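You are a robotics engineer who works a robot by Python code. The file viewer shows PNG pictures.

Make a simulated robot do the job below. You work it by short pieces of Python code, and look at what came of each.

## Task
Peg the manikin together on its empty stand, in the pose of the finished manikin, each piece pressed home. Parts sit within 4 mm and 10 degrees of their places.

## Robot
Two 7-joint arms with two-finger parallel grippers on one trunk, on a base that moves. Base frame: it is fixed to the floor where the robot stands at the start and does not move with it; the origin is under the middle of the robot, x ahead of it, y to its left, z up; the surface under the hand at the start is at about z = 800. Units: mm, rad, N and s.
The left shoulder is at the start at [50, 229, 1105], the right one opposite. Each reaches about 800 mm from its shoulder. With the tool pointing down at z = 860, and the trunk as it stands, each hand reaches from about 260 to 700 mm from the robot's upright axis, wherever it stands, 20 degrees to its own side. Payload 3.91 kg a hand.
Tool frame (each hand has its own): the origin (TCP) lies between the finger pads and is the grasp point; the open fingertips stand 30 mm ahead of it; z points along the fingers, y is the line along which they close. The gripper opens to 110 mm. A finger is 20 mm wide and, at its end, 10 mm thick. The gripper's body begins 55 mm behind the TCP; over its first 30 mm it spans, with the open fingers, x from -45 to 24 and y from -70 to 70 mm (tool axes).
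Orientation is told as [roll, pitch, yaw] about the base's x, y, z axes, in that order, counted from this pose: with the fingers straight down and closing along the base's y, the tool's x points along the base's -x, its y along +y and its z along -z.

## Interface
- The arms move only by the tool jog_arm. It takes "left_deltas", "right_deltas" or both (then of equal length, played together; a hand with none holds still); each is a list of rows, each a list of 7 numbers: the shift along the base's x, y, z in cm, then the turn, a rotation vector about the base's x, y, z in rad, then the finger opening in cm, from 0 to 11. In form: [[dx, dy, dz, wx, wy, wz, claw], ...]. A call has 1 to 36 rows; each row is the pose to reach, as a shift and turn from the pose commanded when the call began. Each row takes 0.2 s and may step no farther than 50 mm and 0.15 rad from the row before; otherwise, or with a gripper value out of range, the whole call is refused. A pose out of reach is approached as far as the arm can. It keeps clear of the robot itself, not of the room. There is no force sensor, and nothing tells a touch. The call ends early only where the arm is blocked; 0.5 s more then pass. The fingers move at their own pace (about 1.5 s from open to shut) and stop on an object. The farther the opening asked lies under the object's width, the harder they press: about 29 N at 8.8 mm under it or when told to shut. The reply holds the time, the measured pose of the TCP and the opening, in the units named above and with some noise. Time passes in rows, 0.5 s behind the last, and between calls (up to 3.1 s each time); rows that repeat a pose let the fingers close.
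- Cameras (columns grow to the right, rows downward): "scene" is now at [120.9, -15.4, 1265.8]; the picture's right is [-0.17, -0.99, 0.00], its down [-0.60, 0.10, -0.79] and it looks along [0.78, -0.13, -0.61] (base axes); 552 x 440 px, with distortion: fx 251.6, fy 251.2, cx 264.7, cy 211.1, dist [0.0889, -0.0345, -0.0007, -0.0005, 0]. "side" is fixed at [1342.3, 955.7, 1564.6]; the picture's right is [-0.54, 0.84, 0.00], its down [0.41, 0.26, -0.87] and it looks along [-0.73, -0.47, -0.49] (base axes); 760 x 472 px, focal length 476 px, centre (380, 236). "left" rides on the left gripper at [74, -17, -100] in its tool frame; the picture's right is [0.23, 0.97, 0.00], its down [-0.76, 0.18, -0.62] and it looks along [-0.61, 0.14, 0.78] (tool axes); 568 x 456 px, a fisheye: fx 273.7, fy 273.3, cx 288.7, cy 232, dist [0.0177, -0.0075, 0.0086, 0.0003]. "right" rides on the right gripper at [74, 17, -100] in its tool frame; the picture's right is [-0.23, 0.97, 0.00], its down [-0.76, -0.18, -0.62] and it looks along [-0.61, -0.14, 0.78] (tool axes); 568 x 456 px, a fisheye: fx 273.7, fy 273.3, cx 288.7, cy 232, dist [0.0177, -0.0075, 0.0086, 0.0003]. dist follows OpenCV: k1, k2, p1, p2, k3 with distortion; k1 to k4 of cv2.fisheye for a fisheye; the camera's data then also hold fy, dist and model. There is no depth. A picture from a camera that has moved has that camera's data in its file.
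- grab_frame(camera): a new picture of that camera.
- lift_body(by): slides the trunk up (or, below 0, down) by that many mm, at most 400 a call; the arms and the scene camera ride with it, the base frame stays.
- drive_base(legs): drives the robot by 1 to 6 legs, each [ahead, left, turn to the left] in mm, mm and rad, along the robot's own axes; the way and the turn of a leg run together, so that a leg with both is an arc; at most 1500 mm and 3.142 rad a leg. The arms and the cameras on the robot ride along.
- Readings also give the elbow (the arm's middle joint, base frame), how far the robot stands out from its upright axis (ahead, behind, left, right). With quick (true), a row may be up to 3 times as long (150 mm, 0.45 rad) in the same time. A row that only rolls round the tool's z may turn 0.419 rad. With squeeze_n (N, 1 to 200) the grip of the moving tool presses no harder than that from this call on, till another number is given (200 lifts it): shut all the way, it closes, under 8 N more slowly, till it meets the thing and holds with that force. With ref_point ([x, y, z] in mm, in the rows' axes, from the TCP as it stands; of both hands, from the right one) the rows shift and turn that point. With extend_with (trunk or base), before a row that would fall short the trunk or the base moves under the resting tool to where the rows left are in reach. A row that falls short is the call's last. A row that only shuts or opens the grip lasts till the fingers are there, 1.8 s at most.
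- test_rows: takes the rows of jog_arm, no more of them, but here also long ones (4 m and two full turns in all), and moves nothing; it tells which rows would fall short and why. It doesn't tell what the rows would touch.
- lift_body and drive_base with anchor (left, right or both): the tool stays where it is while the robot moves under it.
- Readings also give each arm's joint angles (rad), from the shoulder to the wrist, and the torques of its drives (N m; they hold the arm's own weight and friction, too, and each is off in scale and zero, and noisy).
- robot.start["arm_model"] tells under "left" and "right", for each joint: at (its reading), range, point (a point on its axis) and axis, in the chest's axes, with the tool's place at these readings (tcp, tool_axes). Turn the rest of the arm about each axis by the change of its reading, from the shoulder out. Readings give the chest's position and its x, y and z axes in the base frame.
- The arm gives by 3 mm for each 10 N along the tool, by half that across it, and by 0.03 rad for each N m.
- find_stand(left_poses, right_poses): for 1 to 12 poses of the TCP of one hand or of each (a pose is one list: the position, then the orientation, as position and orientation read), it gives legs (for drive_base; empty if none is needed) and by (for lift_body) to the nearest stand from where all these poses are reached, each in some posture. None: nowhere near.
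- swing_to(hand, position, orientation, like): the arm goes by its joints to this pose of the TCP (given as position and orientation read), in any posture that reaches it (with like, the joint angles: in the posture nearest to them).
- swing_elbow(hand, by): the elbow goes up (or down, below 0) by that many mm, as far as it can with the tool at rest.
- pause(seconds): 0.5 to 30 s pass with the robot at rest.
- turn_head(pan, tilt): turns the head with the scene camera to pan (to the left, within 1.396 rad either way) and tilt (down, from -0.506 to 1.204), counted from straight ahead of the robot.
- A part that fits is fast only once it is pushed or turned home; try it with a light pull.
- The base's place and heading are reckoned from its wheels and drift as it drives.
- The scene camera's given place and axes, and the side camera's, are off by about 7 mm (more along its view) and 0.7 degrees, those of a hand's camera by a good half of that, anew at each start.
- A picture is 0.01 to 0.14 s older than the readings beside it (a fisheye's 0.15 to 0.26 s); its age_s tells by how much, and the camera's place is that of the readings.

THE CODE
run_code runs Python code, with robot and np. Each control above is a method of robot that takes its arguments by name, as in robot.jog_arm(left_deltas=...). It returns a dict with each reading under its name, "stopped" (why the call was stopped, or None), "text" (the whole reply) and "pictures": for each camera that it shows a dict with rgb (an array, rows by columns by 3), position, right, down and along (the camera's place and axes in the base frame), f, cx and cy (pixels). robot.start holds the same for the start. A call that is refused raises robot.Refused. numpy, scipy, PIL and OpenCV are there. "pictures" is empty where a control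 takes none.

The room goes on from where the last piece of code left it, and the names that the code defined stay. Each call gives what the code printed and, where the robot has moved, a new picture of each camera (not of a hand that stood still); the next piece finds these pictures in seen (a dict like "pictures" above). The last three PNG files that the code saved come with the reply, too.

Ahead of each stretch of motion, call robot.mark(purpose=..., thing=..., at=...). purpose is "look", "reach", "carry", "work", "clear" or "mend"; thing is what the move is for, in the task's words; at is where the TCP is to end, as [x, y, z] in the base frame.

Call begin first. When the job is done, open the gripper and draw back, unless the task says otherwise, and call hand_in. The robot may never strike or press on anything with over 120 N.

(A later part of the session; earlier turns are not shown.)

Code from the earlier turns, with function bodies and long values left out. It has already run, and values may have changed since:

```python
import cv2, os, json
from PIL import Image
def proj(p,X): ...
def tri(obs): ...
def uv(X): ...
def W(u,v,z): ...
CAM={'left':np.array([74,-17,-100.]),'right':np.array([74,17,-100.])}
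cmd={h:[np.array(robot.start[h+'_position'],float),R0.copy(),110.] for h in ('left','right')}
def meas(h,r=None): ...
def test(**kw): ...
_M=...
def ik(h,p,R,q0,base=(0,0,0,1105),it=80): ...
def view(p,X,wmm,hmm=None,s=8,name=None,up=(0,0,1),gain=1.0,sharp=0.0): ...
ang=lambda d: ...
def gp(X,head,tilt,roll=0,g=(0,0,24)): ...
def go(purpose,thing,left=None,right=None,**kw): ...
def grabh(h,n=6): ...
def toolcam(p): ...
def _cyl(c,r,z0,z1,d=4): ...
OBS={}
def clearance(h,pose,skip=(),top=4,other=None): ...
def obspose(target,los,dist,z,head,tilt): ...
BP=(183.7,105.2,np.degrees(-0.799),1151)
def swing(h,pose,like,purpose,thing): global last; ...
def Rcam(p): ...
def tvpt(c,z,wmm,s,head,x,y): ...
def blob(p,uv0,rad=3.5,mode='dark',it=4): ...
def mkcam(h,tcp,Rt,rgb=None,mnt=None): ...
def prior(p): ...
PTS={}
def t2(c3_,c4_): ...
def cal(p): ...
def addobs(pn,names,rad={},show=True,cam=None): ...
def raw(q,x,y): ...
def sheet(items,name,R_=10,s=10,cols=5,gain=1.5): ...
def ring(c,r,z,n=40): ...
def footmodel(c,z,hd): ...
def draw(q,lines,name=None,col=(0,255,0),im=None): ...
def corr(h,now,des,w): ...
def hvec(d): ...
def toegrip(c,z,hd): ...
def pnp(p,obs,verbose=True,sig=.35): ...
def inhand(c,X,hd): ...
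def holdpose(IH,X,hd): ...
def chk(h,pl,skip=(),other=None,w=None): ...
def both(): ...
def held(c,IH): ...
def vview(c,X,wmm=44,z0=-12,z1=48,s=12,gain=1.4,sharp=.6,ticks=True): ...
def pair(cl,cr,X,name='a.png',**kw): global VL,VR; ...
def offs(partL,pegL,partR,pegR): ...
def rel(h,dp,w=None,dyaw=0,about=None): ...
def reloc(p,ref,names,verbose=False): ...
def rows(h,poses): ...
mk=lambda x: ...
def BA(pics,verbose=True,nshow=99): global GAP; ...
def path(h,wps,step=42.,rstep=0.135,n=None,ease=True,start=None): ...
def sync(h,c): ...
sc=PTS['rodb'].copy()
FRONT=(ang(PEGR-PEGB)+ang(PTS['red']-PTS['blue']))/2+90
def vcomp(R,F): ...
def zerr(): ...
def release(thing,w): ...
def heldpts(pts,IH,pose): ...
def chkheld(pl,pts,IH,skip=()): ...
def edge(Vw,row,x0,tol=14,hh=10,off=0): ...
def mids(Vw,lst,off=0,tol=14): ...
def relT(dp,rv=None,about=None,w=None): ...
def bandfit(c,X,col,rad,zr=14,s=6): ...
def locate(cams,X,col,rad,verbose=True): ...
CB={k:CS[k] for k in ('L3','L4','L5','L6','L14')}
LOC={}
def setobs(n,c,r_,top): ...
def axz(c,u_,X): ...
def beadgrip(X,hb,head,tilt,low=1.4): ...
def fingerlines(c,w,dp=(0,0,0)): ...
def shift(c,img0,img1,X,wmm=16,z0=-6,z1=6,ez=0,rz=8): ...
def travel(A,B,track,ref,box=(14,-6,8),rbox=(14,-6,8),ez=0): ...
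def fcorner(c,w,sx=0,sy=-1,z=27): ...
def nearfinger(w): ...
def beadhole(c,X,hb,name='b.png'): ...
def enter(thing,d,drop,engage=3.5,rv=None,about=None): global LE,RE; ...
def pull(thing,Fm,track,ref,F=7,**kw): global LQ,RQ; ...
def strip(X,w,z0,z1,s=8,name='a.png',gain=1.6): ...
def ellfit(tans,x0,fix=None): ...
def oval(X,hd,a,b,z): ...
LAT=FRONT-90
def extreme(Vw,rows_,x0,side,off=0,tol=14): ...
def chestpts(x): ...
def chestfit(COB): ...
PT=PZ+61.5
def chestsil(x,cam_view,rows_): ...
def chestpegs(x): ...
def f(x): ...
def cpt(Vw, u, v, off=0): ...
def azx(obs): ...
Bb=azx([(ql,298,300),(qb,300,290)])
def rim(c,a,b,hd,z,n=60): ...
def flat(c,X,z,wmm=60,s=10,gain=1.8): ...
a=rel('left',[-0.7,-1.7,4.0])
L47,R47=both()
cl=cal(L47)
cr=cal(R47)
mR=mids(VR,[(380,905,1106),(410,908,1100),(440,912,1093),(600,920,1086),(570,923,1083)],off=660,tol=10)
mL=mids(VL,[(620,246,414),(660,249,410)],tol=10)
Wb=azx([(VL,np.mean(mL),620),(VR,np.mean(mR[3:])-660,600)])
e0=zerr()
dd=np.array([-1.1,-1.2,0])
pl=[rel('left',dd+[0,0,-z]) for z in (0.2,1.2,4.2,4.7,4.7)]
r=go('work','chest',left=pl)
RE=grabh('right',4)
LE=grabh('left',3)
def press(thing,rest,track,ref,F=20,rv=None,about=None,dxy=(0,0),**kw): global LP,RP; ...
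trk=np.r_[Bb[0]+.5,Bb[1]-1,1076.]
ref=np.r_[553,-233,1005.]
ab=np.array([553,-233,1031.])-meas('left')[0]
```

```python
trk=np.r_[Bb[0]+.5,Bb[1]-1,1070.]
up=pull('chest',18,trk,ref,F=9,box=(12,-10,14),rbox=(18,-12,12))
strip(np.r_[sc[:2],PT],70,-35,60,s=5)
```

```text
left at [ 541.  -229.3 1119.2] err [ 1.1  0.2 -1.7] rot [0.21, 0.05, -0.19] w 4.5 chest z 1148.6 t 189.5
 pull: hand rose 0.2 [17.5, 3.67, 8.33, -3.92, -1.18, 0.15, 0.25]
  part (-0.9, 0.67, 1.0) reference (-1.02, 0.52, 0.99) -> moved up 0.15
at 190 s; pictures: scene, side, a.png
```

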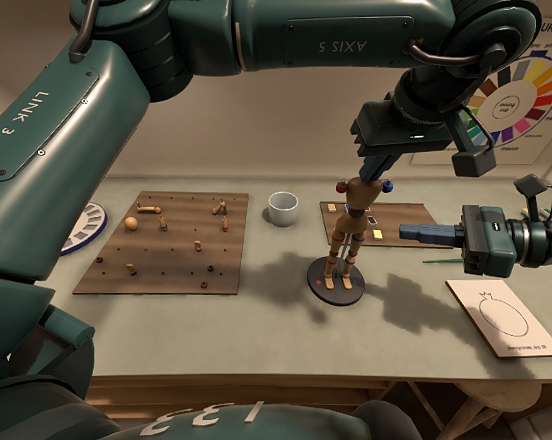

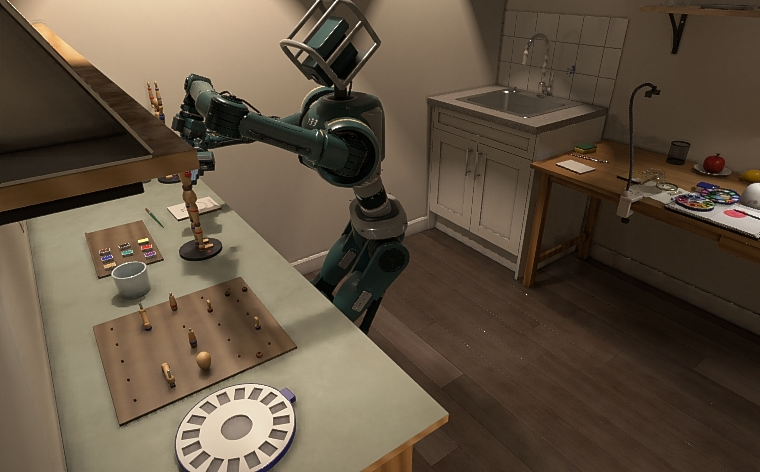

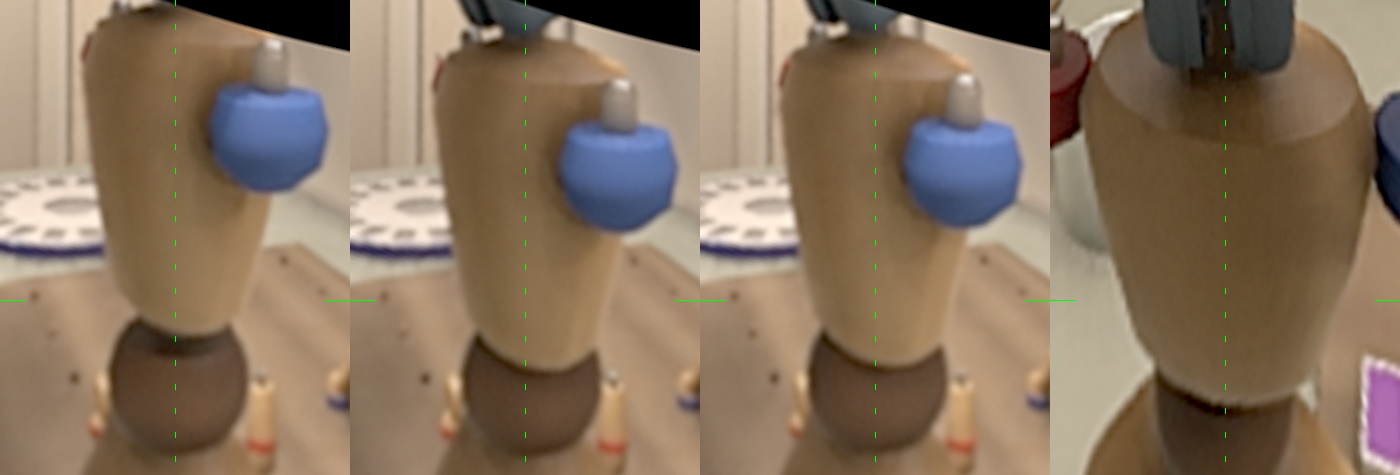

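```python
print({k:(c['position'].round(0),uv(c['position'])) for k,c in CB.items()})
print({k:uv(v) for k,v in LOC.items()}); print({k:uv(v) for k,v in PTS.items()})
def best(X,n=3):
    o=sorted(CB,key=lambda k:np.linalg.norm(CB[k]['position']-X));return o[:n]
ims=[]
for X in (W(831,282,845),W(836,490,835)):
    ks=best(X,4);print(ks,[round(float(np.linalg.norm(CB[k]['position']-X))) for k in ks])
    ims.append(np.hstack([view(CB[k],X,100,100,s=4.5,gain=1.4,sharp=.6)['rgb'] for k in ks]))
Image.fromarray(np.vstack(ims)).save('a.png')
```

```text
{'L3': (array([ 553.,  -76., 1225.]), array([ 543.6,  127.3, 1225.5])), 'L4': (array([ 729.,   42., 1084.]), array([ 665.4,  300.1, 1084.4])), 'L5': (array([788.,  40., 931.]), array([721.7, 319.8, 930.5])), 'L6': (array([790.,  37., 899.]), array([724.5, 317.4, 899.5])), 'L14': (array([860., 202., 942.]), array([730.5, 496.5, 941.9])), 'L15': (array([856., 206., 900.]), array([725.1, 499.5, 900. ])), 'L18': (array([821., -69., 991.]), array([790.7, 230. , 990.9])), 'L19': (array([820., -67., 961.]), array([789. , 231.4, 961. ])), 'L22': (array([873.,  59., 962.]), array([793.5, 368. , 962.2])), 'L31': (array([861.,  27., 922.]), array([793.9, 333.6, 922.3])), 'L37': (array([846., -55., 935.]), array([809.4, 251.5, 935.4])), 'L34': (array([920.,   9., 927.]), array([855.4, 337.5, 926.5])), 'L39': (array([831.,  -5., 964.]), array([777.8, 293. , 963.6]))}
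{'bshin': array([905.9, 379.8, 852.8]), 'bthigh': array([904.2, 311.8, 850.5]), 'rthigh': array([906.6, 447. , 851.4]), 'bfore': array([761.9, 425.7, 824.8]), 'rfore': array([760., 254., 824.]), 'bhand': array([616.5, 454.9, 812.9]), 'rhand': array([686., 317., 813.]), 'bua': array([831.1, 296.5, 813.4]), 'rua': array([836. , 466.8, 812.8])}
{'k1': array([730.8, 311.9, 821.5]), 'k2': array([836.8, 416.1, 821.5]), 's1': array([654.4, 548.5, 817.7]), 's2': array([624.6, 276.8, 817.7]), 'w': array([630.8, 508. , 824.8]), 'p2': array([687.4, 452.5, 808.5]), 'p3': array([686.1, 385.1, 808. ]), 'p4': array([682.9, 250.4, 805.8]), 'p5': array([757.3, 341.6, 807.1]), 'p6': array([611.8, 320.1, 807.3]), 'p8': array([613.5, 387.4, 807.6]), 'red': array([585.3,  22.5, 811.7]), 'blue': array([586.3, -61.5, 811.6]), 's3': array([579.5, 284.9, 817.7]), 'p1': array([689. , 519.4, 810.1]), 'p7': array([609. , 251.4, 806. ]), 'pegb': array([597.9, -39.8, 819.3]), 'pegr': array([597.4,   0.6, 819.3]), 'cB': array([569.6, 568. , 806.1]), 'cA': array([560.8, 208.9, 806.1]), 'cC': array([939.6, 198.4, 806.1]), 'fb': array([603.1, 368.8, 835. ]), 'fr': array([712.7, 369.1, 834.9]), 'rodb': array([597.4, -19.6, 811.6]), 'hf7': array([595.7, -40.8, 873.4])}
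['L37', 'L31', 'L34', 'L6'] [98, 100, 102, 125]
['L15', 'L14', 'L34', 'L22'] [129, 150, 179, 181]
at 190 s; pictures: a.png
```

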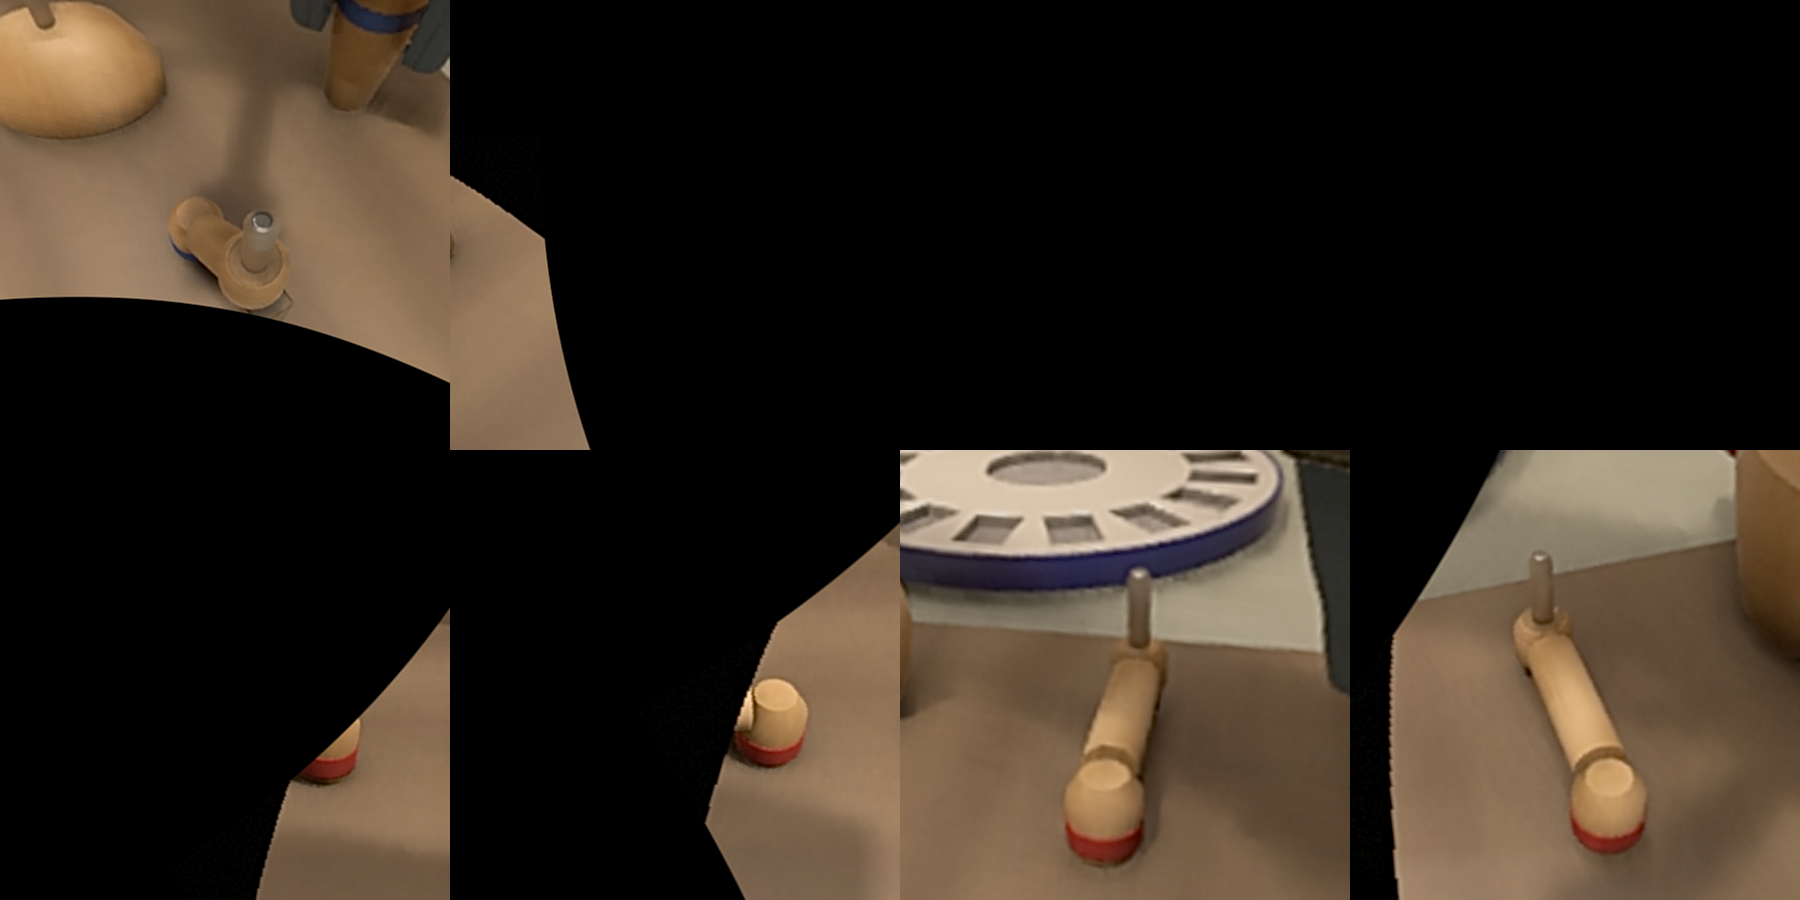

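```python
allp={k:v for k,v in globals().items() if isinstance(v,dict) and 'rgb' in v and 'hand' in v and 'tcp' in v and k[0] in 'LR' and k[1:].isdigit()}
def vis(c,X):
    m=proj(c,np.array(X,float))[0];a=np.array(X)-c['position']
    return (a@c['along']>0) and 12<m[0]<556 and 12<m[1]<444 and np.hypot(m[0]-288,m[1]-232)<300
CA={}
for k,v in allp.items():
    try: CA[k]=cal(v) if 'src' not in v else v
    except Exception as e: pass
def gallery(X,wmm=100,s=3.5,n=10,cams=None,name='a.png',per=5):
    cams=cams or CA
    ks=[k for k in sorted(cams,key=lambda k:np.linalg.norm(cams[k]['position']-X)) if vis(cams[k],X)][:n]
    ims=[]
    for k in ks:
        im=view(cams[k],X,wmm,wmm,s=s,gain=1.4,sharp=.6)['rgb'].copy();a=X-cams[k]['position']
        cv2.putText(im,f"{k} d{np.linalg.norm(a):.0f} az{ang(a):.0f} el{np.degrees(np.arctan2(-a[2],np.hypot(a[0],a[1]))):.0f}",(3,14),0,.5,(0,255,0),1);ims.append(im)
    while len(ims)%per: ims.append(np.zeros_like(ims[0]))
    Image.fromarray(np.vstack([np.hstack(ims[i:i+per]) for i in range(0,len(ims),per)])).save(name);return ks
print(gallery(W(831,282,845),n=15));print(gallery(W(836,490,830),n=15,name='b.png'))
```

```text
['L37', 'L39', 'L19', 'L18', 'L27', 'L28', 'L15', 'L14', 'L4', 'L21', 'L20', 'L17', 'L33', 'L16', 'L32']
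['L34', 'L22', 'L31', 'L39', 'L37', 'L27', 'L28', 'L4', 'L3', 'L17', 'L16', 'L10', 'L12', 'L9', 'L8']
at 190 s; pictures: a.png, b.png
```

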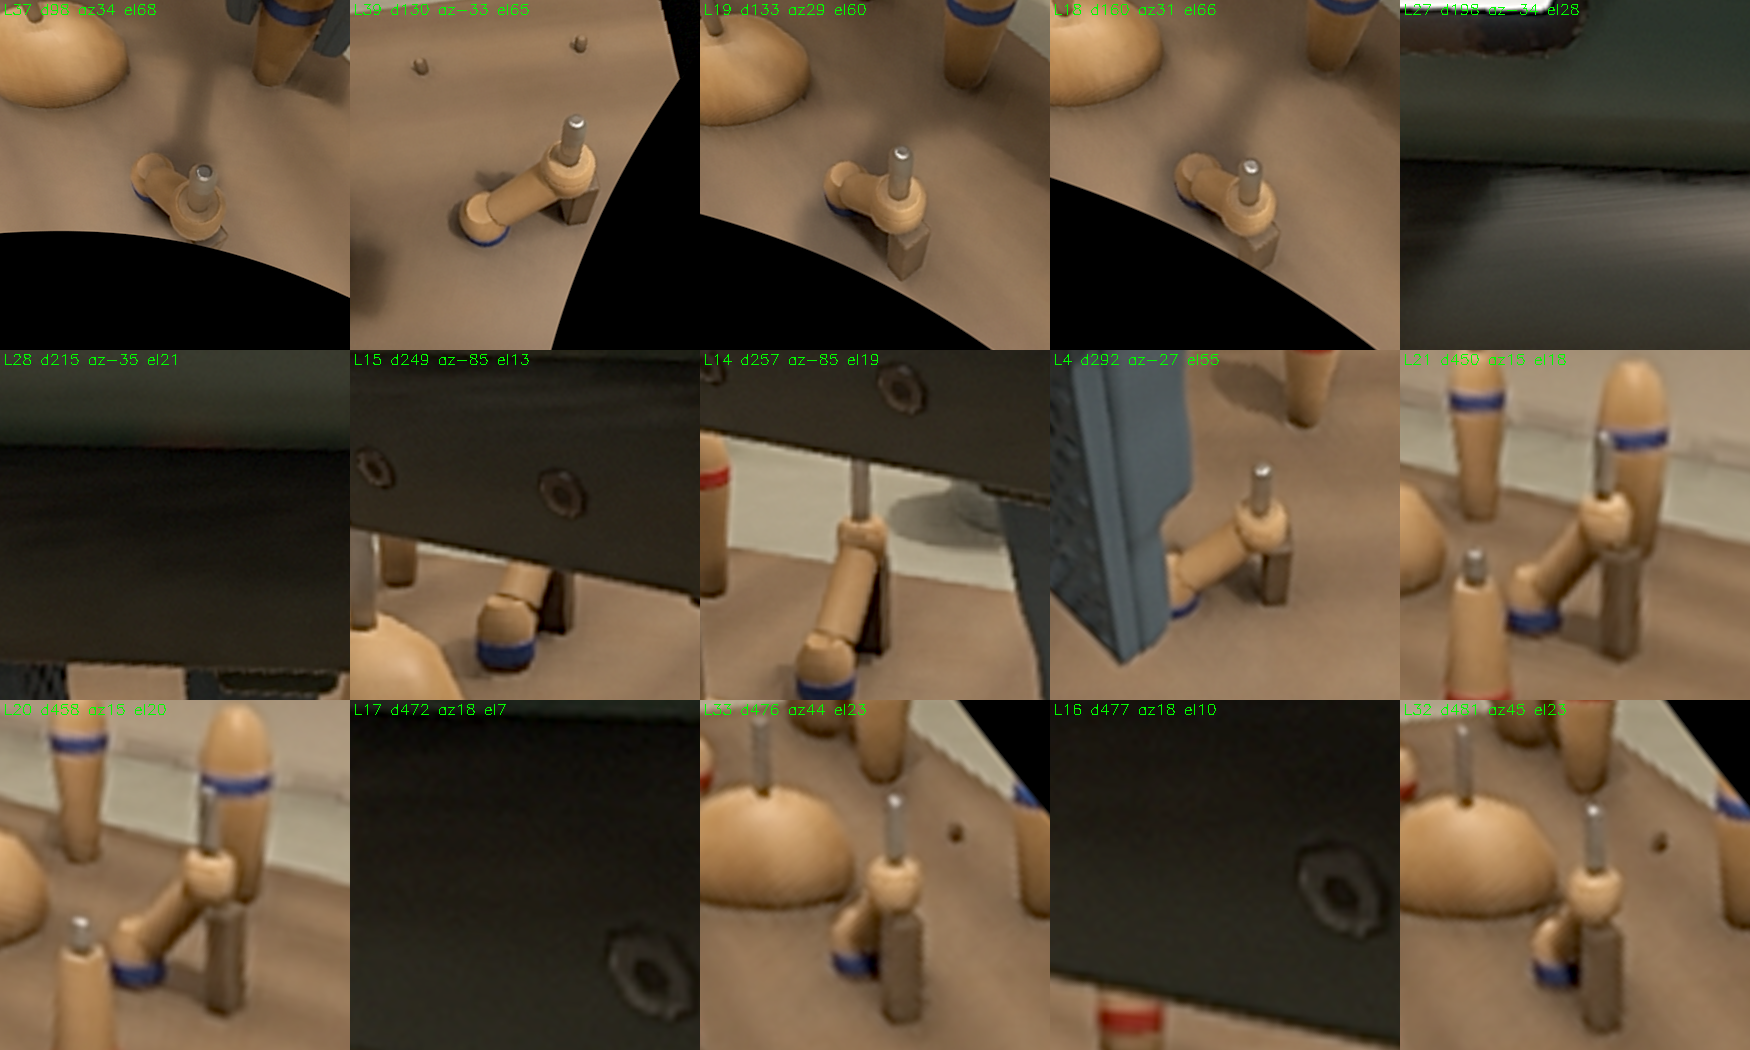

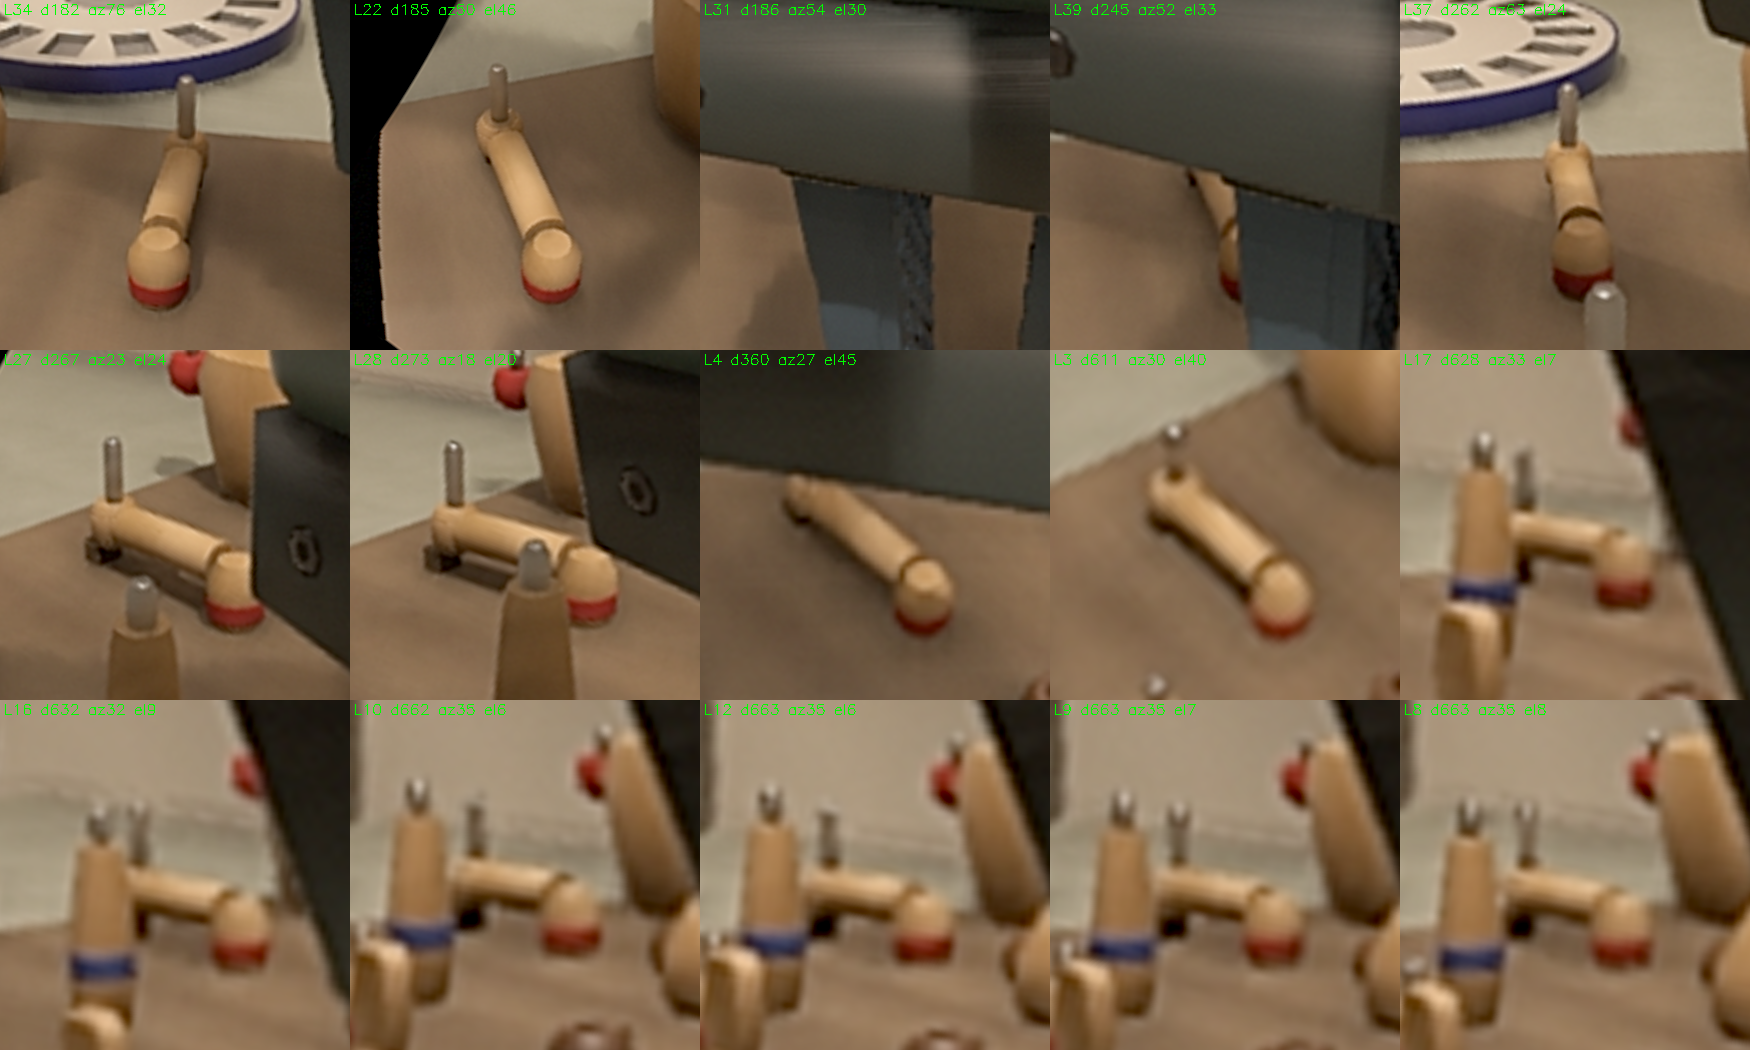

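```python
print(BP,r['left_joint angles'] if 'left_joint angles' in r else [k for k in r.keys()])
print(_M['left']['rg'].T,_M['right']['rg'].T)
rr=robot.grab_frame(camera='side');print([k for k in rr.keys()])
print(rr['text'][:1500])
```

```text
(183.7, 105.2, np.float64(-45.77932783095278), 1151) [2.011, 0.169, -1.651, 1.491, -1.545, 1.721, -1.323]
[[-1.2 -0.4 -2.6  0.  -2.9 -2.  -3. ]
 [ 3.   2.6  2.6  2.5  2.9  2.   3. ]] [[-1.2 -0.4 -2.6  0.  -2.9 -2.  -3. ]
 [ 3.   2.6  2.6  2.5  2.9  2.   3. ]]
['stopped', 'text', 'taken', 'pictures']
taken
at 190 s; pictures: none, as the robot has not moved
```

```python
qL=np.array(r['left_joint angles']);qR=np.array(r['right_joint angles']);print(qR)
SC=np.array([552.,-232.6]);CZ=1024.5
def MW(lat,z,fr=0): return np.r_[SC+hvec(LAT)[:2]*lat+hvec(FRONT)[:2]*fr,z]
tg={'rua':W(836,467,813),'bua':W(831,296,813),'s1':W(652,549,810),'s3':W(578,285,810),'head':W(760,508,830),'rsh':MW(37.5,1085),'bsh':MW(-37.5,1085),'neck':MW(0,1125),'rel':MW(85,1115),'bwr':MW(-63,1215)}
for zt in (1151,1215,1284):
    print('trunk',zt)
    for tl in (-25,-12,0,12):
        o=[]
        for k,X in tg.items():
            p,R=gp(X,69.65,tl);q,e,m,el=ik('left',p,R,qL+[0,0,0,0,0,0,1.4],(BP[0],BP[1],BP[2],zt))
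            o.append(f"{k} {'%.2f'%m if e<1 else 'X%.0f'%e}({np.argmin(np.minimum(q-_M['left']['rg'][:,0],_M['left']['rg'][:,1]-q))+1})")
        print(' ',tl,' '.join(o))
```

```text
[ 1.   0.8 -1.1  1.6 -0.8  0.9 -1.2]
trunk 1151
  -25 rua X3(4) bua 0.80(4) s1 0.76(3) s3 0.41(4) head 0.77(6) rsh 0.71(6) bsh 0.72(6) neck 0.67(6) rel 0.64(6) bwr 0.54(6)
  -12 rua 0.53(4) bua 0.80(6) s1 0.80(3) s3 0.38(4) head 0.79(6) rsh 0.57(6) bsh 0.57(6) neck 0.52(6) rel 0.52(6) bwr 0.34(6)
  0 rua 0.67(4) bua 0.71(6) s1 0.82(3) s3 0.40(4) head 0.74(6) rsh 0.45(6) bsh 0.41(6) neck 0.38(6) rel 0.41(6) bwr 0.05(6)
  12 rua 0.68(6) bua 0.61(6) s1 0.75(6) s3 0.45(4) head 0.66(6) rsh 0.32(6) bsh 0.22(6) neck 0.22(6) rel 0.30(6) bwr X70(6)
trunk 1215
  -25 rua X29(4) bua 0.58(4) s1 0.76(3) s3 0.54(4) head 0.78(4) rsh 0.70(4) bsh 0.81(6) neck 0.75(6) rel 0.61(4) bwr 0.64(6)
  -12 rua X3(4) bua 0.65(4) s1 0.78(3) s3 0.50(4) head 0.86(3) rsh 0.64(6) bsh 0.64(6) neck 0.60(6) rel 0.59(6) bwr 0.46(6)
  0 rua 0.43(4) bua 0.63(4) s1 0.80(3) s3 0.52(4) head 0.84(3) rsh 0.52(6) bsh 0.49(6) neck 0.47(6) rel 0.49(6) bwr 0.27(6)
  12 rua 0.52(4) bua 0.53(4) s1 0.80(3) s3 0.57(4) head 0.81(6) rsh 0.39(6) bsh 0.31(6) neck 0.32(6) rel 0.38(6) bwr X64(2)
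trunk 1284
  -25 rua X60(4) bua X13(4) s1 0.80(3) s3 0.72(4) head 0.44(4) rsh 0.68(4) bsh 0.84(2) neck 0.79(4) rel 0.57(4) bwr 0.73(6)
  -12 rua X36(4) bua X3(4) s1 0.80(3) s3 0.68(4) head 0.75(4) rsh 0.72(6) bsh 0.69(2) neck 0.67(6) rel 0.67(6) bwr 0.56(6)
  0 rua X23(4) bua X4(4) s1 0.80(3) s3 0.69(4) head 0.85(3) rsh 0.58(6) bsh 0.53(2) neck 0.54(6) rel 0.56(6) bwr 0.38(2)
  12 rua X20(4) bua X15(4) s1 0.80(3) s3 0.73(3) head 0.82(3) rsh 0.46(6) bsh 0.34(2) neck 0.39(6) rel 0.45(6) bwr 0.15(2)
at 190 s; pictures: none, as the robot has not moved
```

```python
print(CAM)
for zt in (1151,1205):
  for los in (30,20,10,0):
    o=[]
    for dh,tl in ((-6,73),(10,73),(25,73),(-6,85),(10,85),(25,85)):
        p,R,w=obspose(SC,los,175,1165,los+dh,tl);q,e,m,el=ik('right',p,R,qR,(BP[0],BP[1],BP[2],zt))
        o.append(f"{dh}/{tl}: {'%.2f'%m if e<1 else 'X%.0f'%e}({np.argmin(np.minimum(q-_M['right']['rg'][:,0],_M['right']['rg'][:,1]-q))+1})")
    print(zt,los,'  '.join(o))
for los,dh,tl in ((20,-6,73),(20,10,80),(10,10,80),(10,25,80),(0,25,80)):
    O5=obspose(SC,los,175,1165,los+dh,tl);print(los,dh,tl,O5[0],test(right=path('right',[O5]))[:300])
```

```text
{'left': array([  74.,  -17., -100.]), 'right': array([  74.,   17., -100.])}
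1151 30 -6/73: 0.48(4)  10/73: 0.59(4)  25/73: 0.72(4)  -6/85: 0.50(4)  10/85: 0.61(4)  25/85: 0.71(4)
1151 20 -6/73: 0.30(4)  10/73: 0.40(4)  25/73: 0.51(4)  -6/85: 0.34(4)  10/85: 0.42(4)  25/85: 0.52(4)
1151 10 -6/73: 0.17(4)  10/73: 0.24(4)  25/73: 0.33(4)  -6/85: 0.21(4)  10/85: 0.27(4)  25/85: 0.35(4)
1151 0 -6/73: 0.07(4)  10/73: 0.12(4)  25/73: 0.19(4)  -6/85: 0.12(4)  10/85: 0.16(4)  25/85: 0.22(4)
1205 30 -6/73: 0.51(4)  10/73: 0.63(4)  25/73: 0.75(4)  -6/85: 0.55(4)  10/85: 0.65(4)  25/85: 0.76(4)
1205 20 -6/73: 0.34(4)  10/73: 0.44(4)  25/73: 0.55(4)  -6/85: 0.39(4)  10/85: 0.47(4)  25/85: 0.57(4)
1205 10 -6/73: 0.21(4)  10/73: 0.28(4)  25/73: 0.37(4)  -6/85: 0.26(4)  10/85: 0.33(4)  25/85: 0.40(4)
1205 0 -6/73: 0.08(5)  10/73: 0.16(4)  25/73: 0.23(4)  -6/85: 0.18(4)  10/85: 0.22(4)  25/85: 0.27(4)
20 -6 73 [ 455.2 -258.1 1065. ] every row is in reach
20 10 80 [ 453.2 -234.9 1074.8] every row is in reach
10 10 80 [ 454.3 -217.7 1074.8] every row is in reach
10 25 80 [ 440.1 -199.9 1074.8] every row is in reach
0 25 80 [ 447.4 -181.  1074.8] every row is in reach
at 190 s; pictures: scene, side
```

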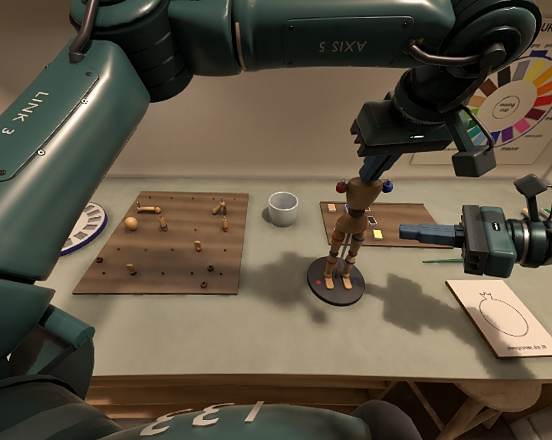

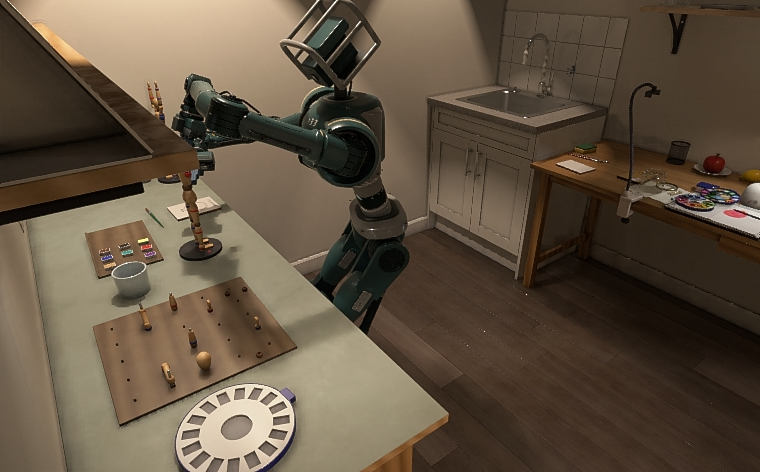

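```python
def ellcyl(c,a,b,hd,z0,z1,d=4):
    return np.vstack([rim(c,a,b,hd,z,50) for z in np.arange(z0,z1+1,d)]+[rim(c,a*k,b*k,hd,z1,40) for k in (.1,.3,.5,.7,.85)])
OBS['chestS']=np.vstack([ellcyl(SC,26,16,LAT,CZ,CZ+25),ellcyl(SC,31,19,LAT,CZ+25,CZ+60.5)])
OBS['neckpeg']=_cyl(SC,2.7,CZ+60,CZ+79,2)
OBS['rsh']=np.vstack([_cyl(MW(37.5,0),9.3,CZ+34,CZ+49.3,3),_cyl(MW(37.5,0),2.7,CZ+49,CZ+58,2)])
OBS['bsh']=np.vstack([_cyl(MW(-37.5,0),9.3,CZ+34,CZ+49.3,3),_cyl(MW(-37.5,0),2.7,CZ+49,CZ+58,2)])
def fake(h,p,R):
    c0=cr if h=='right' else cl
    M=R@c0['Rt'].T
    return dict(c0,position=p+M@(c0['position']-c0['tcp']),right=M@c0['right'],down=M@c0['down'],along=M@c0['along'])
T_={'rsh':MW(37.5,1075),'bsh':MW(-37.5,1075),'neck':MW(0,1090),'headtop':MW(0,1150),'rel':MW(85,1125),'bel':MW(-63,1150),'waist':MW(0,1010)}
for los,dist,z,hd,tl in ((15,185,1150,25,85),(15,185,1150,30,88),(12,180,1150,30,88),(18,180,1150,35,88),(10,190,1150,25,88)):
    O5=obspose(SC,los,dist,z,hd,tl);c=fake('right',*O5[:2])
    print(los,dist,hd,tl,{k:proj(c,X)[0].round(0).tolist() for k,X in T_.items()},'tip',proj(c,O5[0]+O5[1][:,2]*30)[0].round(0))
    print('   ',clearance('right',O5,top=2),[clearance('left',(*gp(X,69.65,0),36),top=1,other=O5,skip=list(OBS))[0] for X in (MW(37.5,1085),MW(-37.5,1085),MW(0,1090),MW(-63,1120))],ik('right',O5[0],O5[1],qR,BP)[1:3])
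```

```text
15 185 25 85 {'rsh': [314.0, 116.0], 'bsh': [402.0, 130.0], 'neck': [352.0, 102.0], 'headtop': [336.0, 15.0], 'rel': [260.0, 60.0], 'bel': [438.0, 10.0], 'waist': [362.0, 193.0]} tip [292. 193.]
    [(50.8, 'fingers', 'chestS'), (62.8, 'fingers', 'pelvisS')] [(58.3, 'fingers', 'other hand'), (43.9, 'fingers', 'other hand'), (43.2, 'fingers', 'other hand'), (68.6, 'fingers', 'other hand')] (np.float64(3.0645083568086964e-13), np.float64(0.33558191356649125))
15 185 30 88 {'rsh': [340.0, 126.0], 'bsh': [427.0, 145.0], 'neck': [378.0, 114.0], 'headtop': [365.0, 27.0], 'rel': [288.0, 68.0], 'bel': [466.0, 24.0], 'waist': [383.0, 206.0]} tip [292. 193.]
    [(55.9, 'fingers', 'chestS'), (69.3, 'fingers', 'pelvisS')] [(56.7, 'fingers', 'other hand'), (52.3, 'fingers', 'other hand'), (47.3, 'fingers', 'other hand'), (69.9, 'fingers', 'other hand')] (np.float64(2.1773497107567344e-13), np.float64(0.37151421600858603))
12 180 30 88 {'rsh': [351.0, 128.0], 'bsh': [443.0, 148.0], 'neck': [392.0, 116.0], 'headtop': [381.0, 25.0], 'rel': [297.0, 67.0], 'bel': [488.0, 25.0], 'waist': [395.0, 210.0]} tip [292. 193.]
    [(57.2, 'fingers', 'chestS'), (70.4, 'fingers', 'pelvisS')] [(52.5, 'fingers', 'other hand'), (58.8, 'fingers', 'other hand'), (48.5, 'fingers', 'other hand'), (67.1, 'fingers', 'other hand')] (np.float64(1.6202244987501497e-13), np.float64(0.3518488289387607))
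18 180 35 88 {'rsh': [350.0, 126.0], 'bsh': [436.0, 150.0], 'neck': [387.0, 116.0], 'headtop': [376.0, 26.0], 'rel': [300.0, 65.0], 'bel': [478.0, 25.0], 'waist': [391.0, 210.0]} tip [292. 193.]
    [(55.4, 'fingers', 'chestS'), (68.7, 'fingers', 'pelvisS')] [(55.4, 'fingers', 'other hand'), (52.6, 'fingers', 'other hand'), (46.9, 'fingers', 'other hand'), (61.9, 'fingers', 'other hand')] (np.float64(2.0619200142545199e-13), np.float64(0.4415780708833057))
10 190 25 88 {'rsh': [338.0, 125.0], 'bsh': [428.0, 140.0], 'neck': [377.0, 112.0], 'headtop': [365.0, 26.0], 'rel': [283.0, 69.0], 'bel': [466.0, 24.0], 'waist': [383.0, 203.0]} tip [292. 193.]
    [(60.3, 'fingers', 'chestS'), (73.0, 'fingers', 'pelvisS')] [(58.4, 'fingers', 'other hand'), (58.1, 'fingers', 'other hand'), (51.7, 'fingers', 'other hand'), (79.5, 'fingers', 'other hand')] (np.float64(3.7204078134442223e-13), np.float64(0.28425741892985945))
at 190 s; pictures: none, as the robot has not moved
```

```python
def tipfind(c,X,rad=2.2):
    m=proj(c,np.array(X,float))[0];D=np.linalg.norm(X-c['position'])
    return blob(c,m,max(2.0,rad*274/D),'bright')
CB.update({k:CA[k] for k in ('L27','L28') if k not in CB})
qs={k:view(CB[k],W(836,490,830),100,100,s=5,gain=1.4,sharp=.6) for k in ('L34','L22','L37','L27','L28')}
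qs2={k:view(CB[k],W(831,282,845),100,100,s=5,gain=1.4,sharp=.6) for k in ('L37','L39','L19','L18','L14')}
f=500/350
ob=[(qs['L34'],186*f,79*f),(qs['L22'],(498-350)*f,69*f),(qs['L37'],(1568-1400)*f,89*f),(qs['L27'],112*f,(442-350)*f),(qs['L28'],(453-350)*f,(446-350)*f)]
E,e=tri(ob);print('red elbow tip',uv(E),e)
ob=[(qs['L34'],158*f,234*f),(qs['L22'],(552-350)*f,242*f),(qs['L37'],(1582-1400)*f,224*f),(qs['L27'],234*f,(556-350)*f),(qs['L28'],(590-350)*f,(550-350)*f)]
S,e=tri(ob);print('red socket top',uv(S),e,'heading',ang(E-S),np.linalg.norm((E-S)[:2]));RUA=(S,E)
ob=[(qs2['L37'],204*f,171*f),(qs2['L39'],(576-350)*f,121*f),(qs2['L19'],(902-700)*f,152*f),(qs2['L18'],(1250-1050)*f,166*f)]
E,e=tri(ob);print('blue elbow tip',uv(E),e)
ob=[(qs2['L37'],153*f,170*f),(qs2['L39'],(479-350)*f,210*f),(qs2['L19'],(845-700)*f,176*f),(qs2['L18'],(1195-1050)*f,168*f),(qs2['L14'],(825-700)*f,(640-350)*f)]
S,e=tri(ob);print('blue socket top',uv(S),e,'heading',ang(E-S),np.linalg.norm((E-S)[:2]));BUA=(S,E)
def armlines(S,E,hs=21):
    z0=S[2]-hs;return [ring(S,7.5,z0),ring(S,8,z0+8),ring(S,4.5,S[2]),ring(E,2.4,E[2]),ring(E,6,E[2]-20)]
Image.fromarray(np.vstack([np.hstack([draw(q,armlines(*RUA)) for q in list(qs.values())[:4]]),np.hstack([draw(q,armlines(*BUA)) for q in [qs2[k] for k in ('L37','L39','L19','L14')]])])).save('a.png')
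```

```text
red elbow tip [836.6 517.  848. ] [0.6, 0.4, 1.1, 0.6, 0.9]
red socket top [835.1 466.4 827.5] [0.8, 0.3, 1.2, 0.9, 0.8] heading 67.3 50.63540741839343
blue elbow tip [829.4 270.2 873. ] [0.3, 0.1, 0.2, 0.1]
blue socket top [834.  300.  815.7] [2.1, 2.5, 1.6, 1.7, 3.8] heading -119.8 30.079180128048225
at 190 s; pictures: a.png
```

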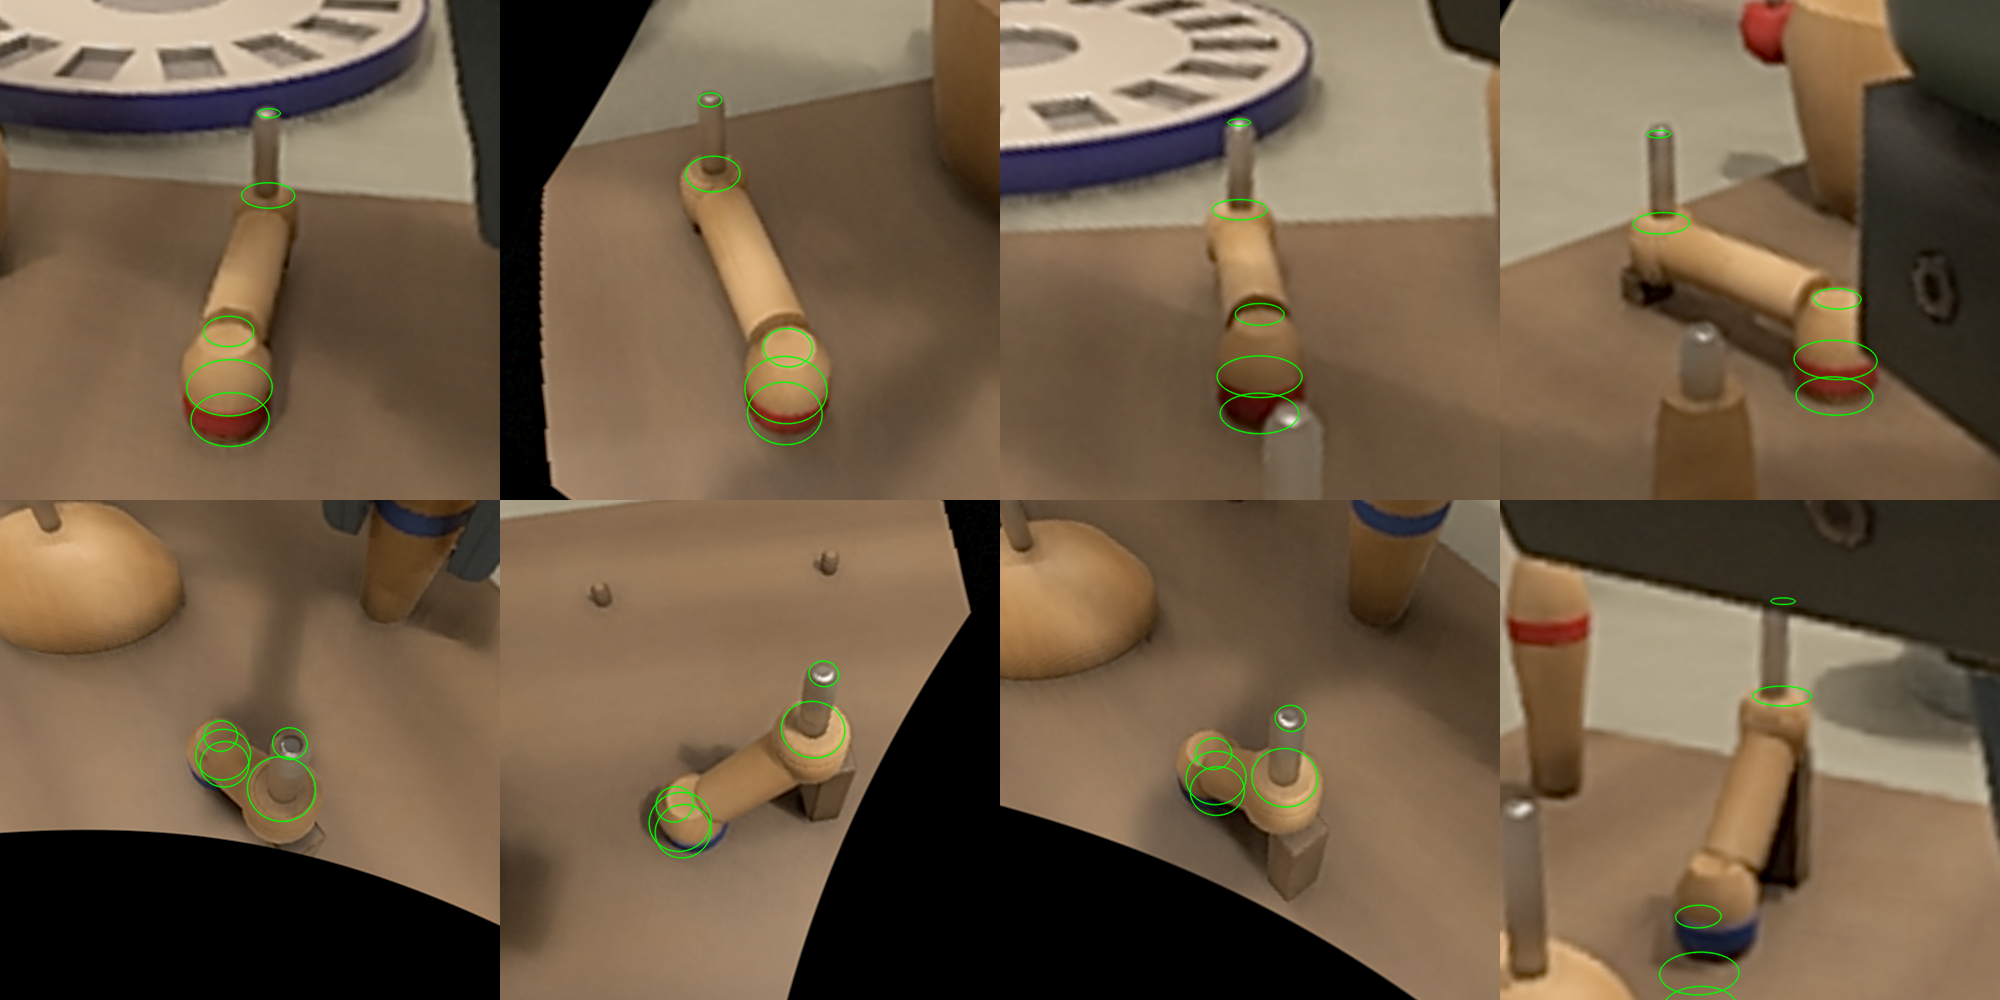

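```python
pics={k:v for k,v in globals().items() if isinstance(v,dict) and 'rgb' in v and 'position' in v and v['rgb'] is not None and 'src' not in v and 'cam' not in v}
print({k:(v['position'].round(0).tolist() if hasattr(v['position'],'round') else np.round(v['position']).tolist()) for k,v in list(pics.items())[:25]})
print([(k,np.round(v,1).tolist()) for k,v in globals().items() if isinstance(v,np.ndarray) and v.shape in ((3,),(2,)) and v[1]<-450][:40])
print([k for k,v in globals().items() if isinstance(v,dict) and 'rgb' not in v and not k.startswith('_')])
```

```text
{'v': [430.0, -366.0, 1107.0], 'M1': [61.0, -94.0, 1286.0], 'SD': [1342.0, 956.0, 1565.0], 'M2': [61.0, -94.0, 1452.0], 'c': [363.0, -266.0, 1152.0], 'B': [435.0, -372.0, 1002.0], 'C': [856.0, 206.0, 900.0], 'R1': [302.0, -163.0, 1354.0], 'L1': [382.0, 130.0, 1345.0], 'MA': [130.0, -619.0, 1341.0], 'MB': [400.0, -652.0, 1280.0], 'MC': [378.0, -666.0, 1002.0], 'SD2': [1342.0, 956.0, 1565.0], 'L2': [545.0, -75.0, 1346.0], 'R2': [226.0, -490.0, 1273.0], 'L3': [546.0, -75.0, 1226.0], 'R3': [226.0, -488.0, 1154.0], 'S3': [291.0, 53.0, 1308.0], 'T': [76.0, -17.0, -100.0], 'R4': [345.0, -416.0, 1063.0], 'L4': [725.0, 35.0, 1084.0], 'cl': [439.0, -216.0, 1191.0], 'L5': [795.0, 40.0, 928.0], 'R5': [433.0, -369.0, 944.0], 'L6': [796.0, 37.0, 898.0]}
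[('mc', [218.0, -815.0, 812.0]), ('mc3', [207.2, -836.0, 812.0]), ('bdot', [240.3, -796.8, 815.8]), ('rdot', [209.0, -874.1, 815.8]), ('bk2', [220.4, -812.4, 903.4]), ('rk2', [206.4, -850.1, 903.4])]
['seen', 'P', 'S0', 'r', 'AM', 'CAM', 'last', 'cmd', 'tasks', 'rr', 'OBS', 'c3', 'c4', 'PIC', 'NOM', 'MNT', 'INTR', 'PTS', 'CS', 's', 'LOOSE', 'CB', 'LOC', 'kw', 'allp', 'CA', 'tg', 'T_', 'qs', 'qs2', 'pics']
at 190 s; pictures: none, as the robot has not moved
```

```python
X=np.array([214,-830,1130.])
ks=['MA','MB','MC','R2','R3']
qf={k:view(pics[k],X,240,240,s=2,gain=1.3,sharp=.6) for k in ks}
for k in ks:
    a=X-pics[k]['position'];print(k,np.linalg.norm(a).round(),ang(a),np.degrees(np.arctan2(-a[2],np.hypot(a[0],a[1]))).round())
Image.fromarray(np.vstack([np.hstack([qf[k]['rgb'] for k in ks[:3]]),np.hstack([qf[k]['rgb'] for k in ks[3:]]+[view(pics['SD2'],X,240,240,s=2)['rgb']])])).save('a.png')
```

```text
MA 309.0 -68.3 43.0
MB 298.0 -136.3 30.0
MC 265.0 -135.1 -29.0
R2 369.0 -92.0 23.0
R3 343.0 -92.1 4.0
at 190 s; pictures: a.png
```

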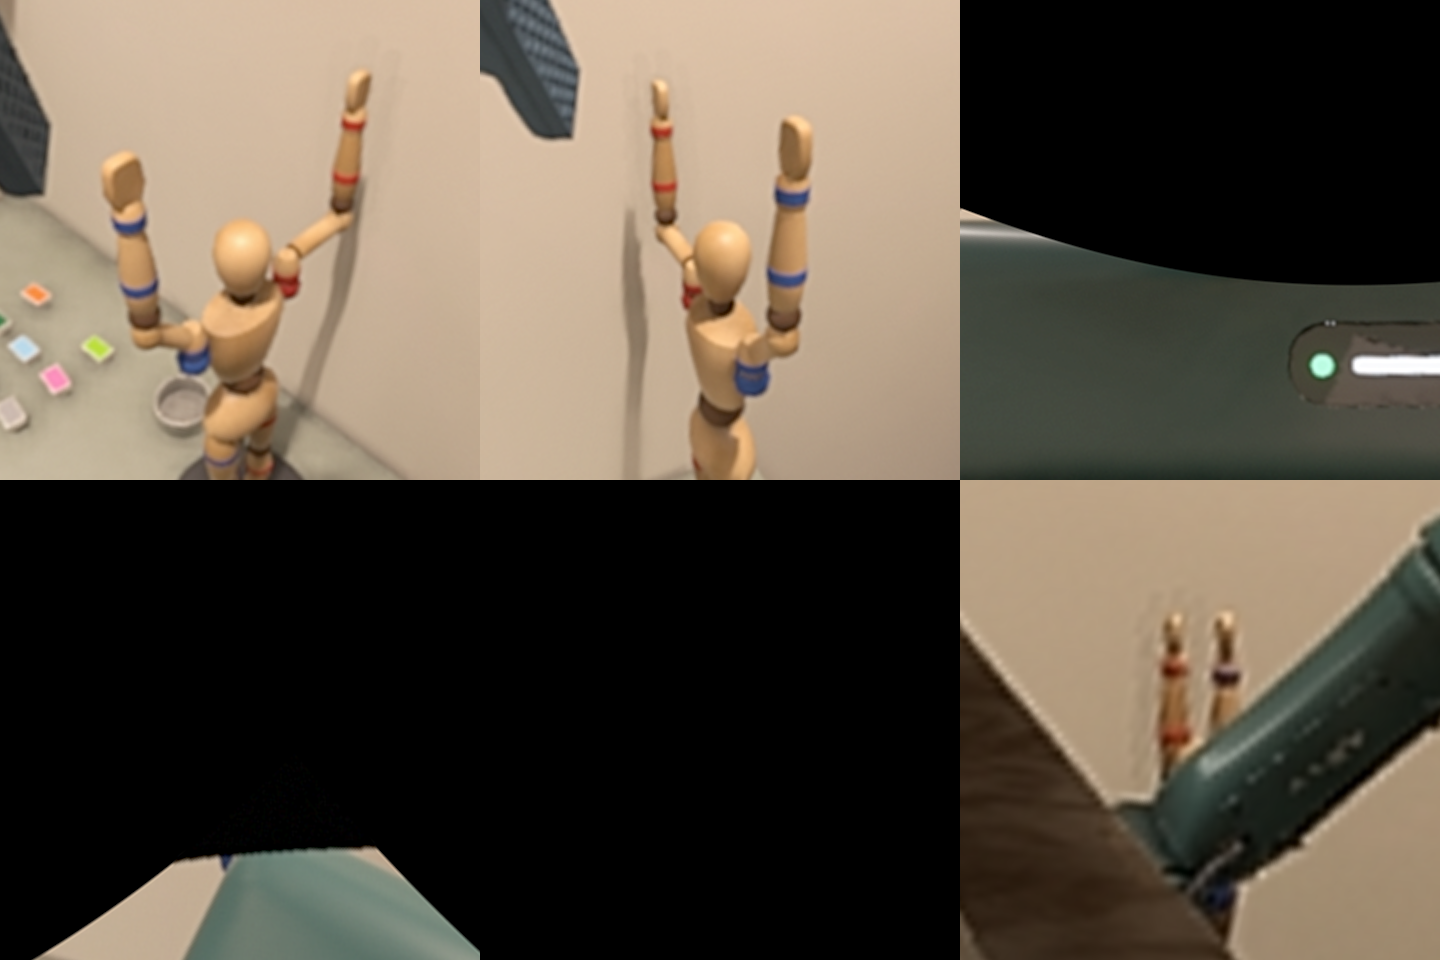

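```python
qa=view(pics['MA'],X,200,200,s=4.5,gain=1.3,sharp=.6);qb_=view(pics['MB'],X,200,200,s=4.5,gain=1.3,sharp=.6)
Image.fromarray(np.hstack([qa['rgb'],qb_['rgb']])).save('a.png')
A_={'bsh':(194,360),'rsh':(287,286),'bel':(145,320),'rel':(342,203),'bband':(140,290),'rband':(346,179),'bwr':(129,225),'rwr':(353,123),'head':(242,255),'btop':(122,160),'rtop':(360,76)}
B_={'bsh':(752,381),'rsh':(691,298),'bel':(785,319),'rel':(666,215),'bband':(787,277),'rband':(664,186),'bwr':(792,196),'rwr':(661,131),'head':(722,258),'btop':(795,122),'rtop':(659,84)}
FP={}
for k in A_:
    o=[(qf['MA'],*A_[k]),(qf['MB'],B_[k][0]-480,B_[k][1])];FP[k]=tri(o)[0];print(k,FP[k],tri(o)[1])
for a,b in (('bsh','rsh'),('bel','rel'),('bband','rband'),('bwr','rwr'),('btop','rtop'),('bel','bsh'),('rsh','rel'),('bband','bsh'),('rsh','rband')):
    print(a,b,ang(FP[b]-FP[a]),np.linalg.norm((FP[b]-FP[a])[:2]).round(1))
```

```text
bsh [ 226.9 -795.5 1067.1] [0.2, 0.2]
rsh [ 198.4 -868.4 1065.8] [1.2, 1.2]
bel [ 236.3 -770.6 1124.7] [0.2, 0.2]
rel [ 179.8 -910.9 1101.9] [0.4, 0.4]
bband [ 236.2 -770.7 1145.4] [0.7, 0.7]
rband [ 179.6 -911.  1121.3] [0.5, 0.5]
bwr [ 236.6 -770.8 1182. ] [0.5, 0.5]
rwr [ 180.2 -911.  1158.1] [0.3, 0.3]
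head [ 213.  -829.9 1119.4] [0.4, 0.4]
btop [ 236.4 -772.3 1210.9] [0.2, 0.2]
rtop [ 180.  -910.8 1186.2] [0.3, 0.3]
bsh rsh -111.4 78.3
bel rel -111.9 151.3
bband rband -112.0 151.3
bwr rwr -111.9 151.1
btop rtop -112.2 149.5
bel bsh -110.7 26.6
rsh rel -113.6 46.3
bband bsh -110.5 26.5
rsh rband -113.8 46.5
at 190 s; pictures: a.png
```

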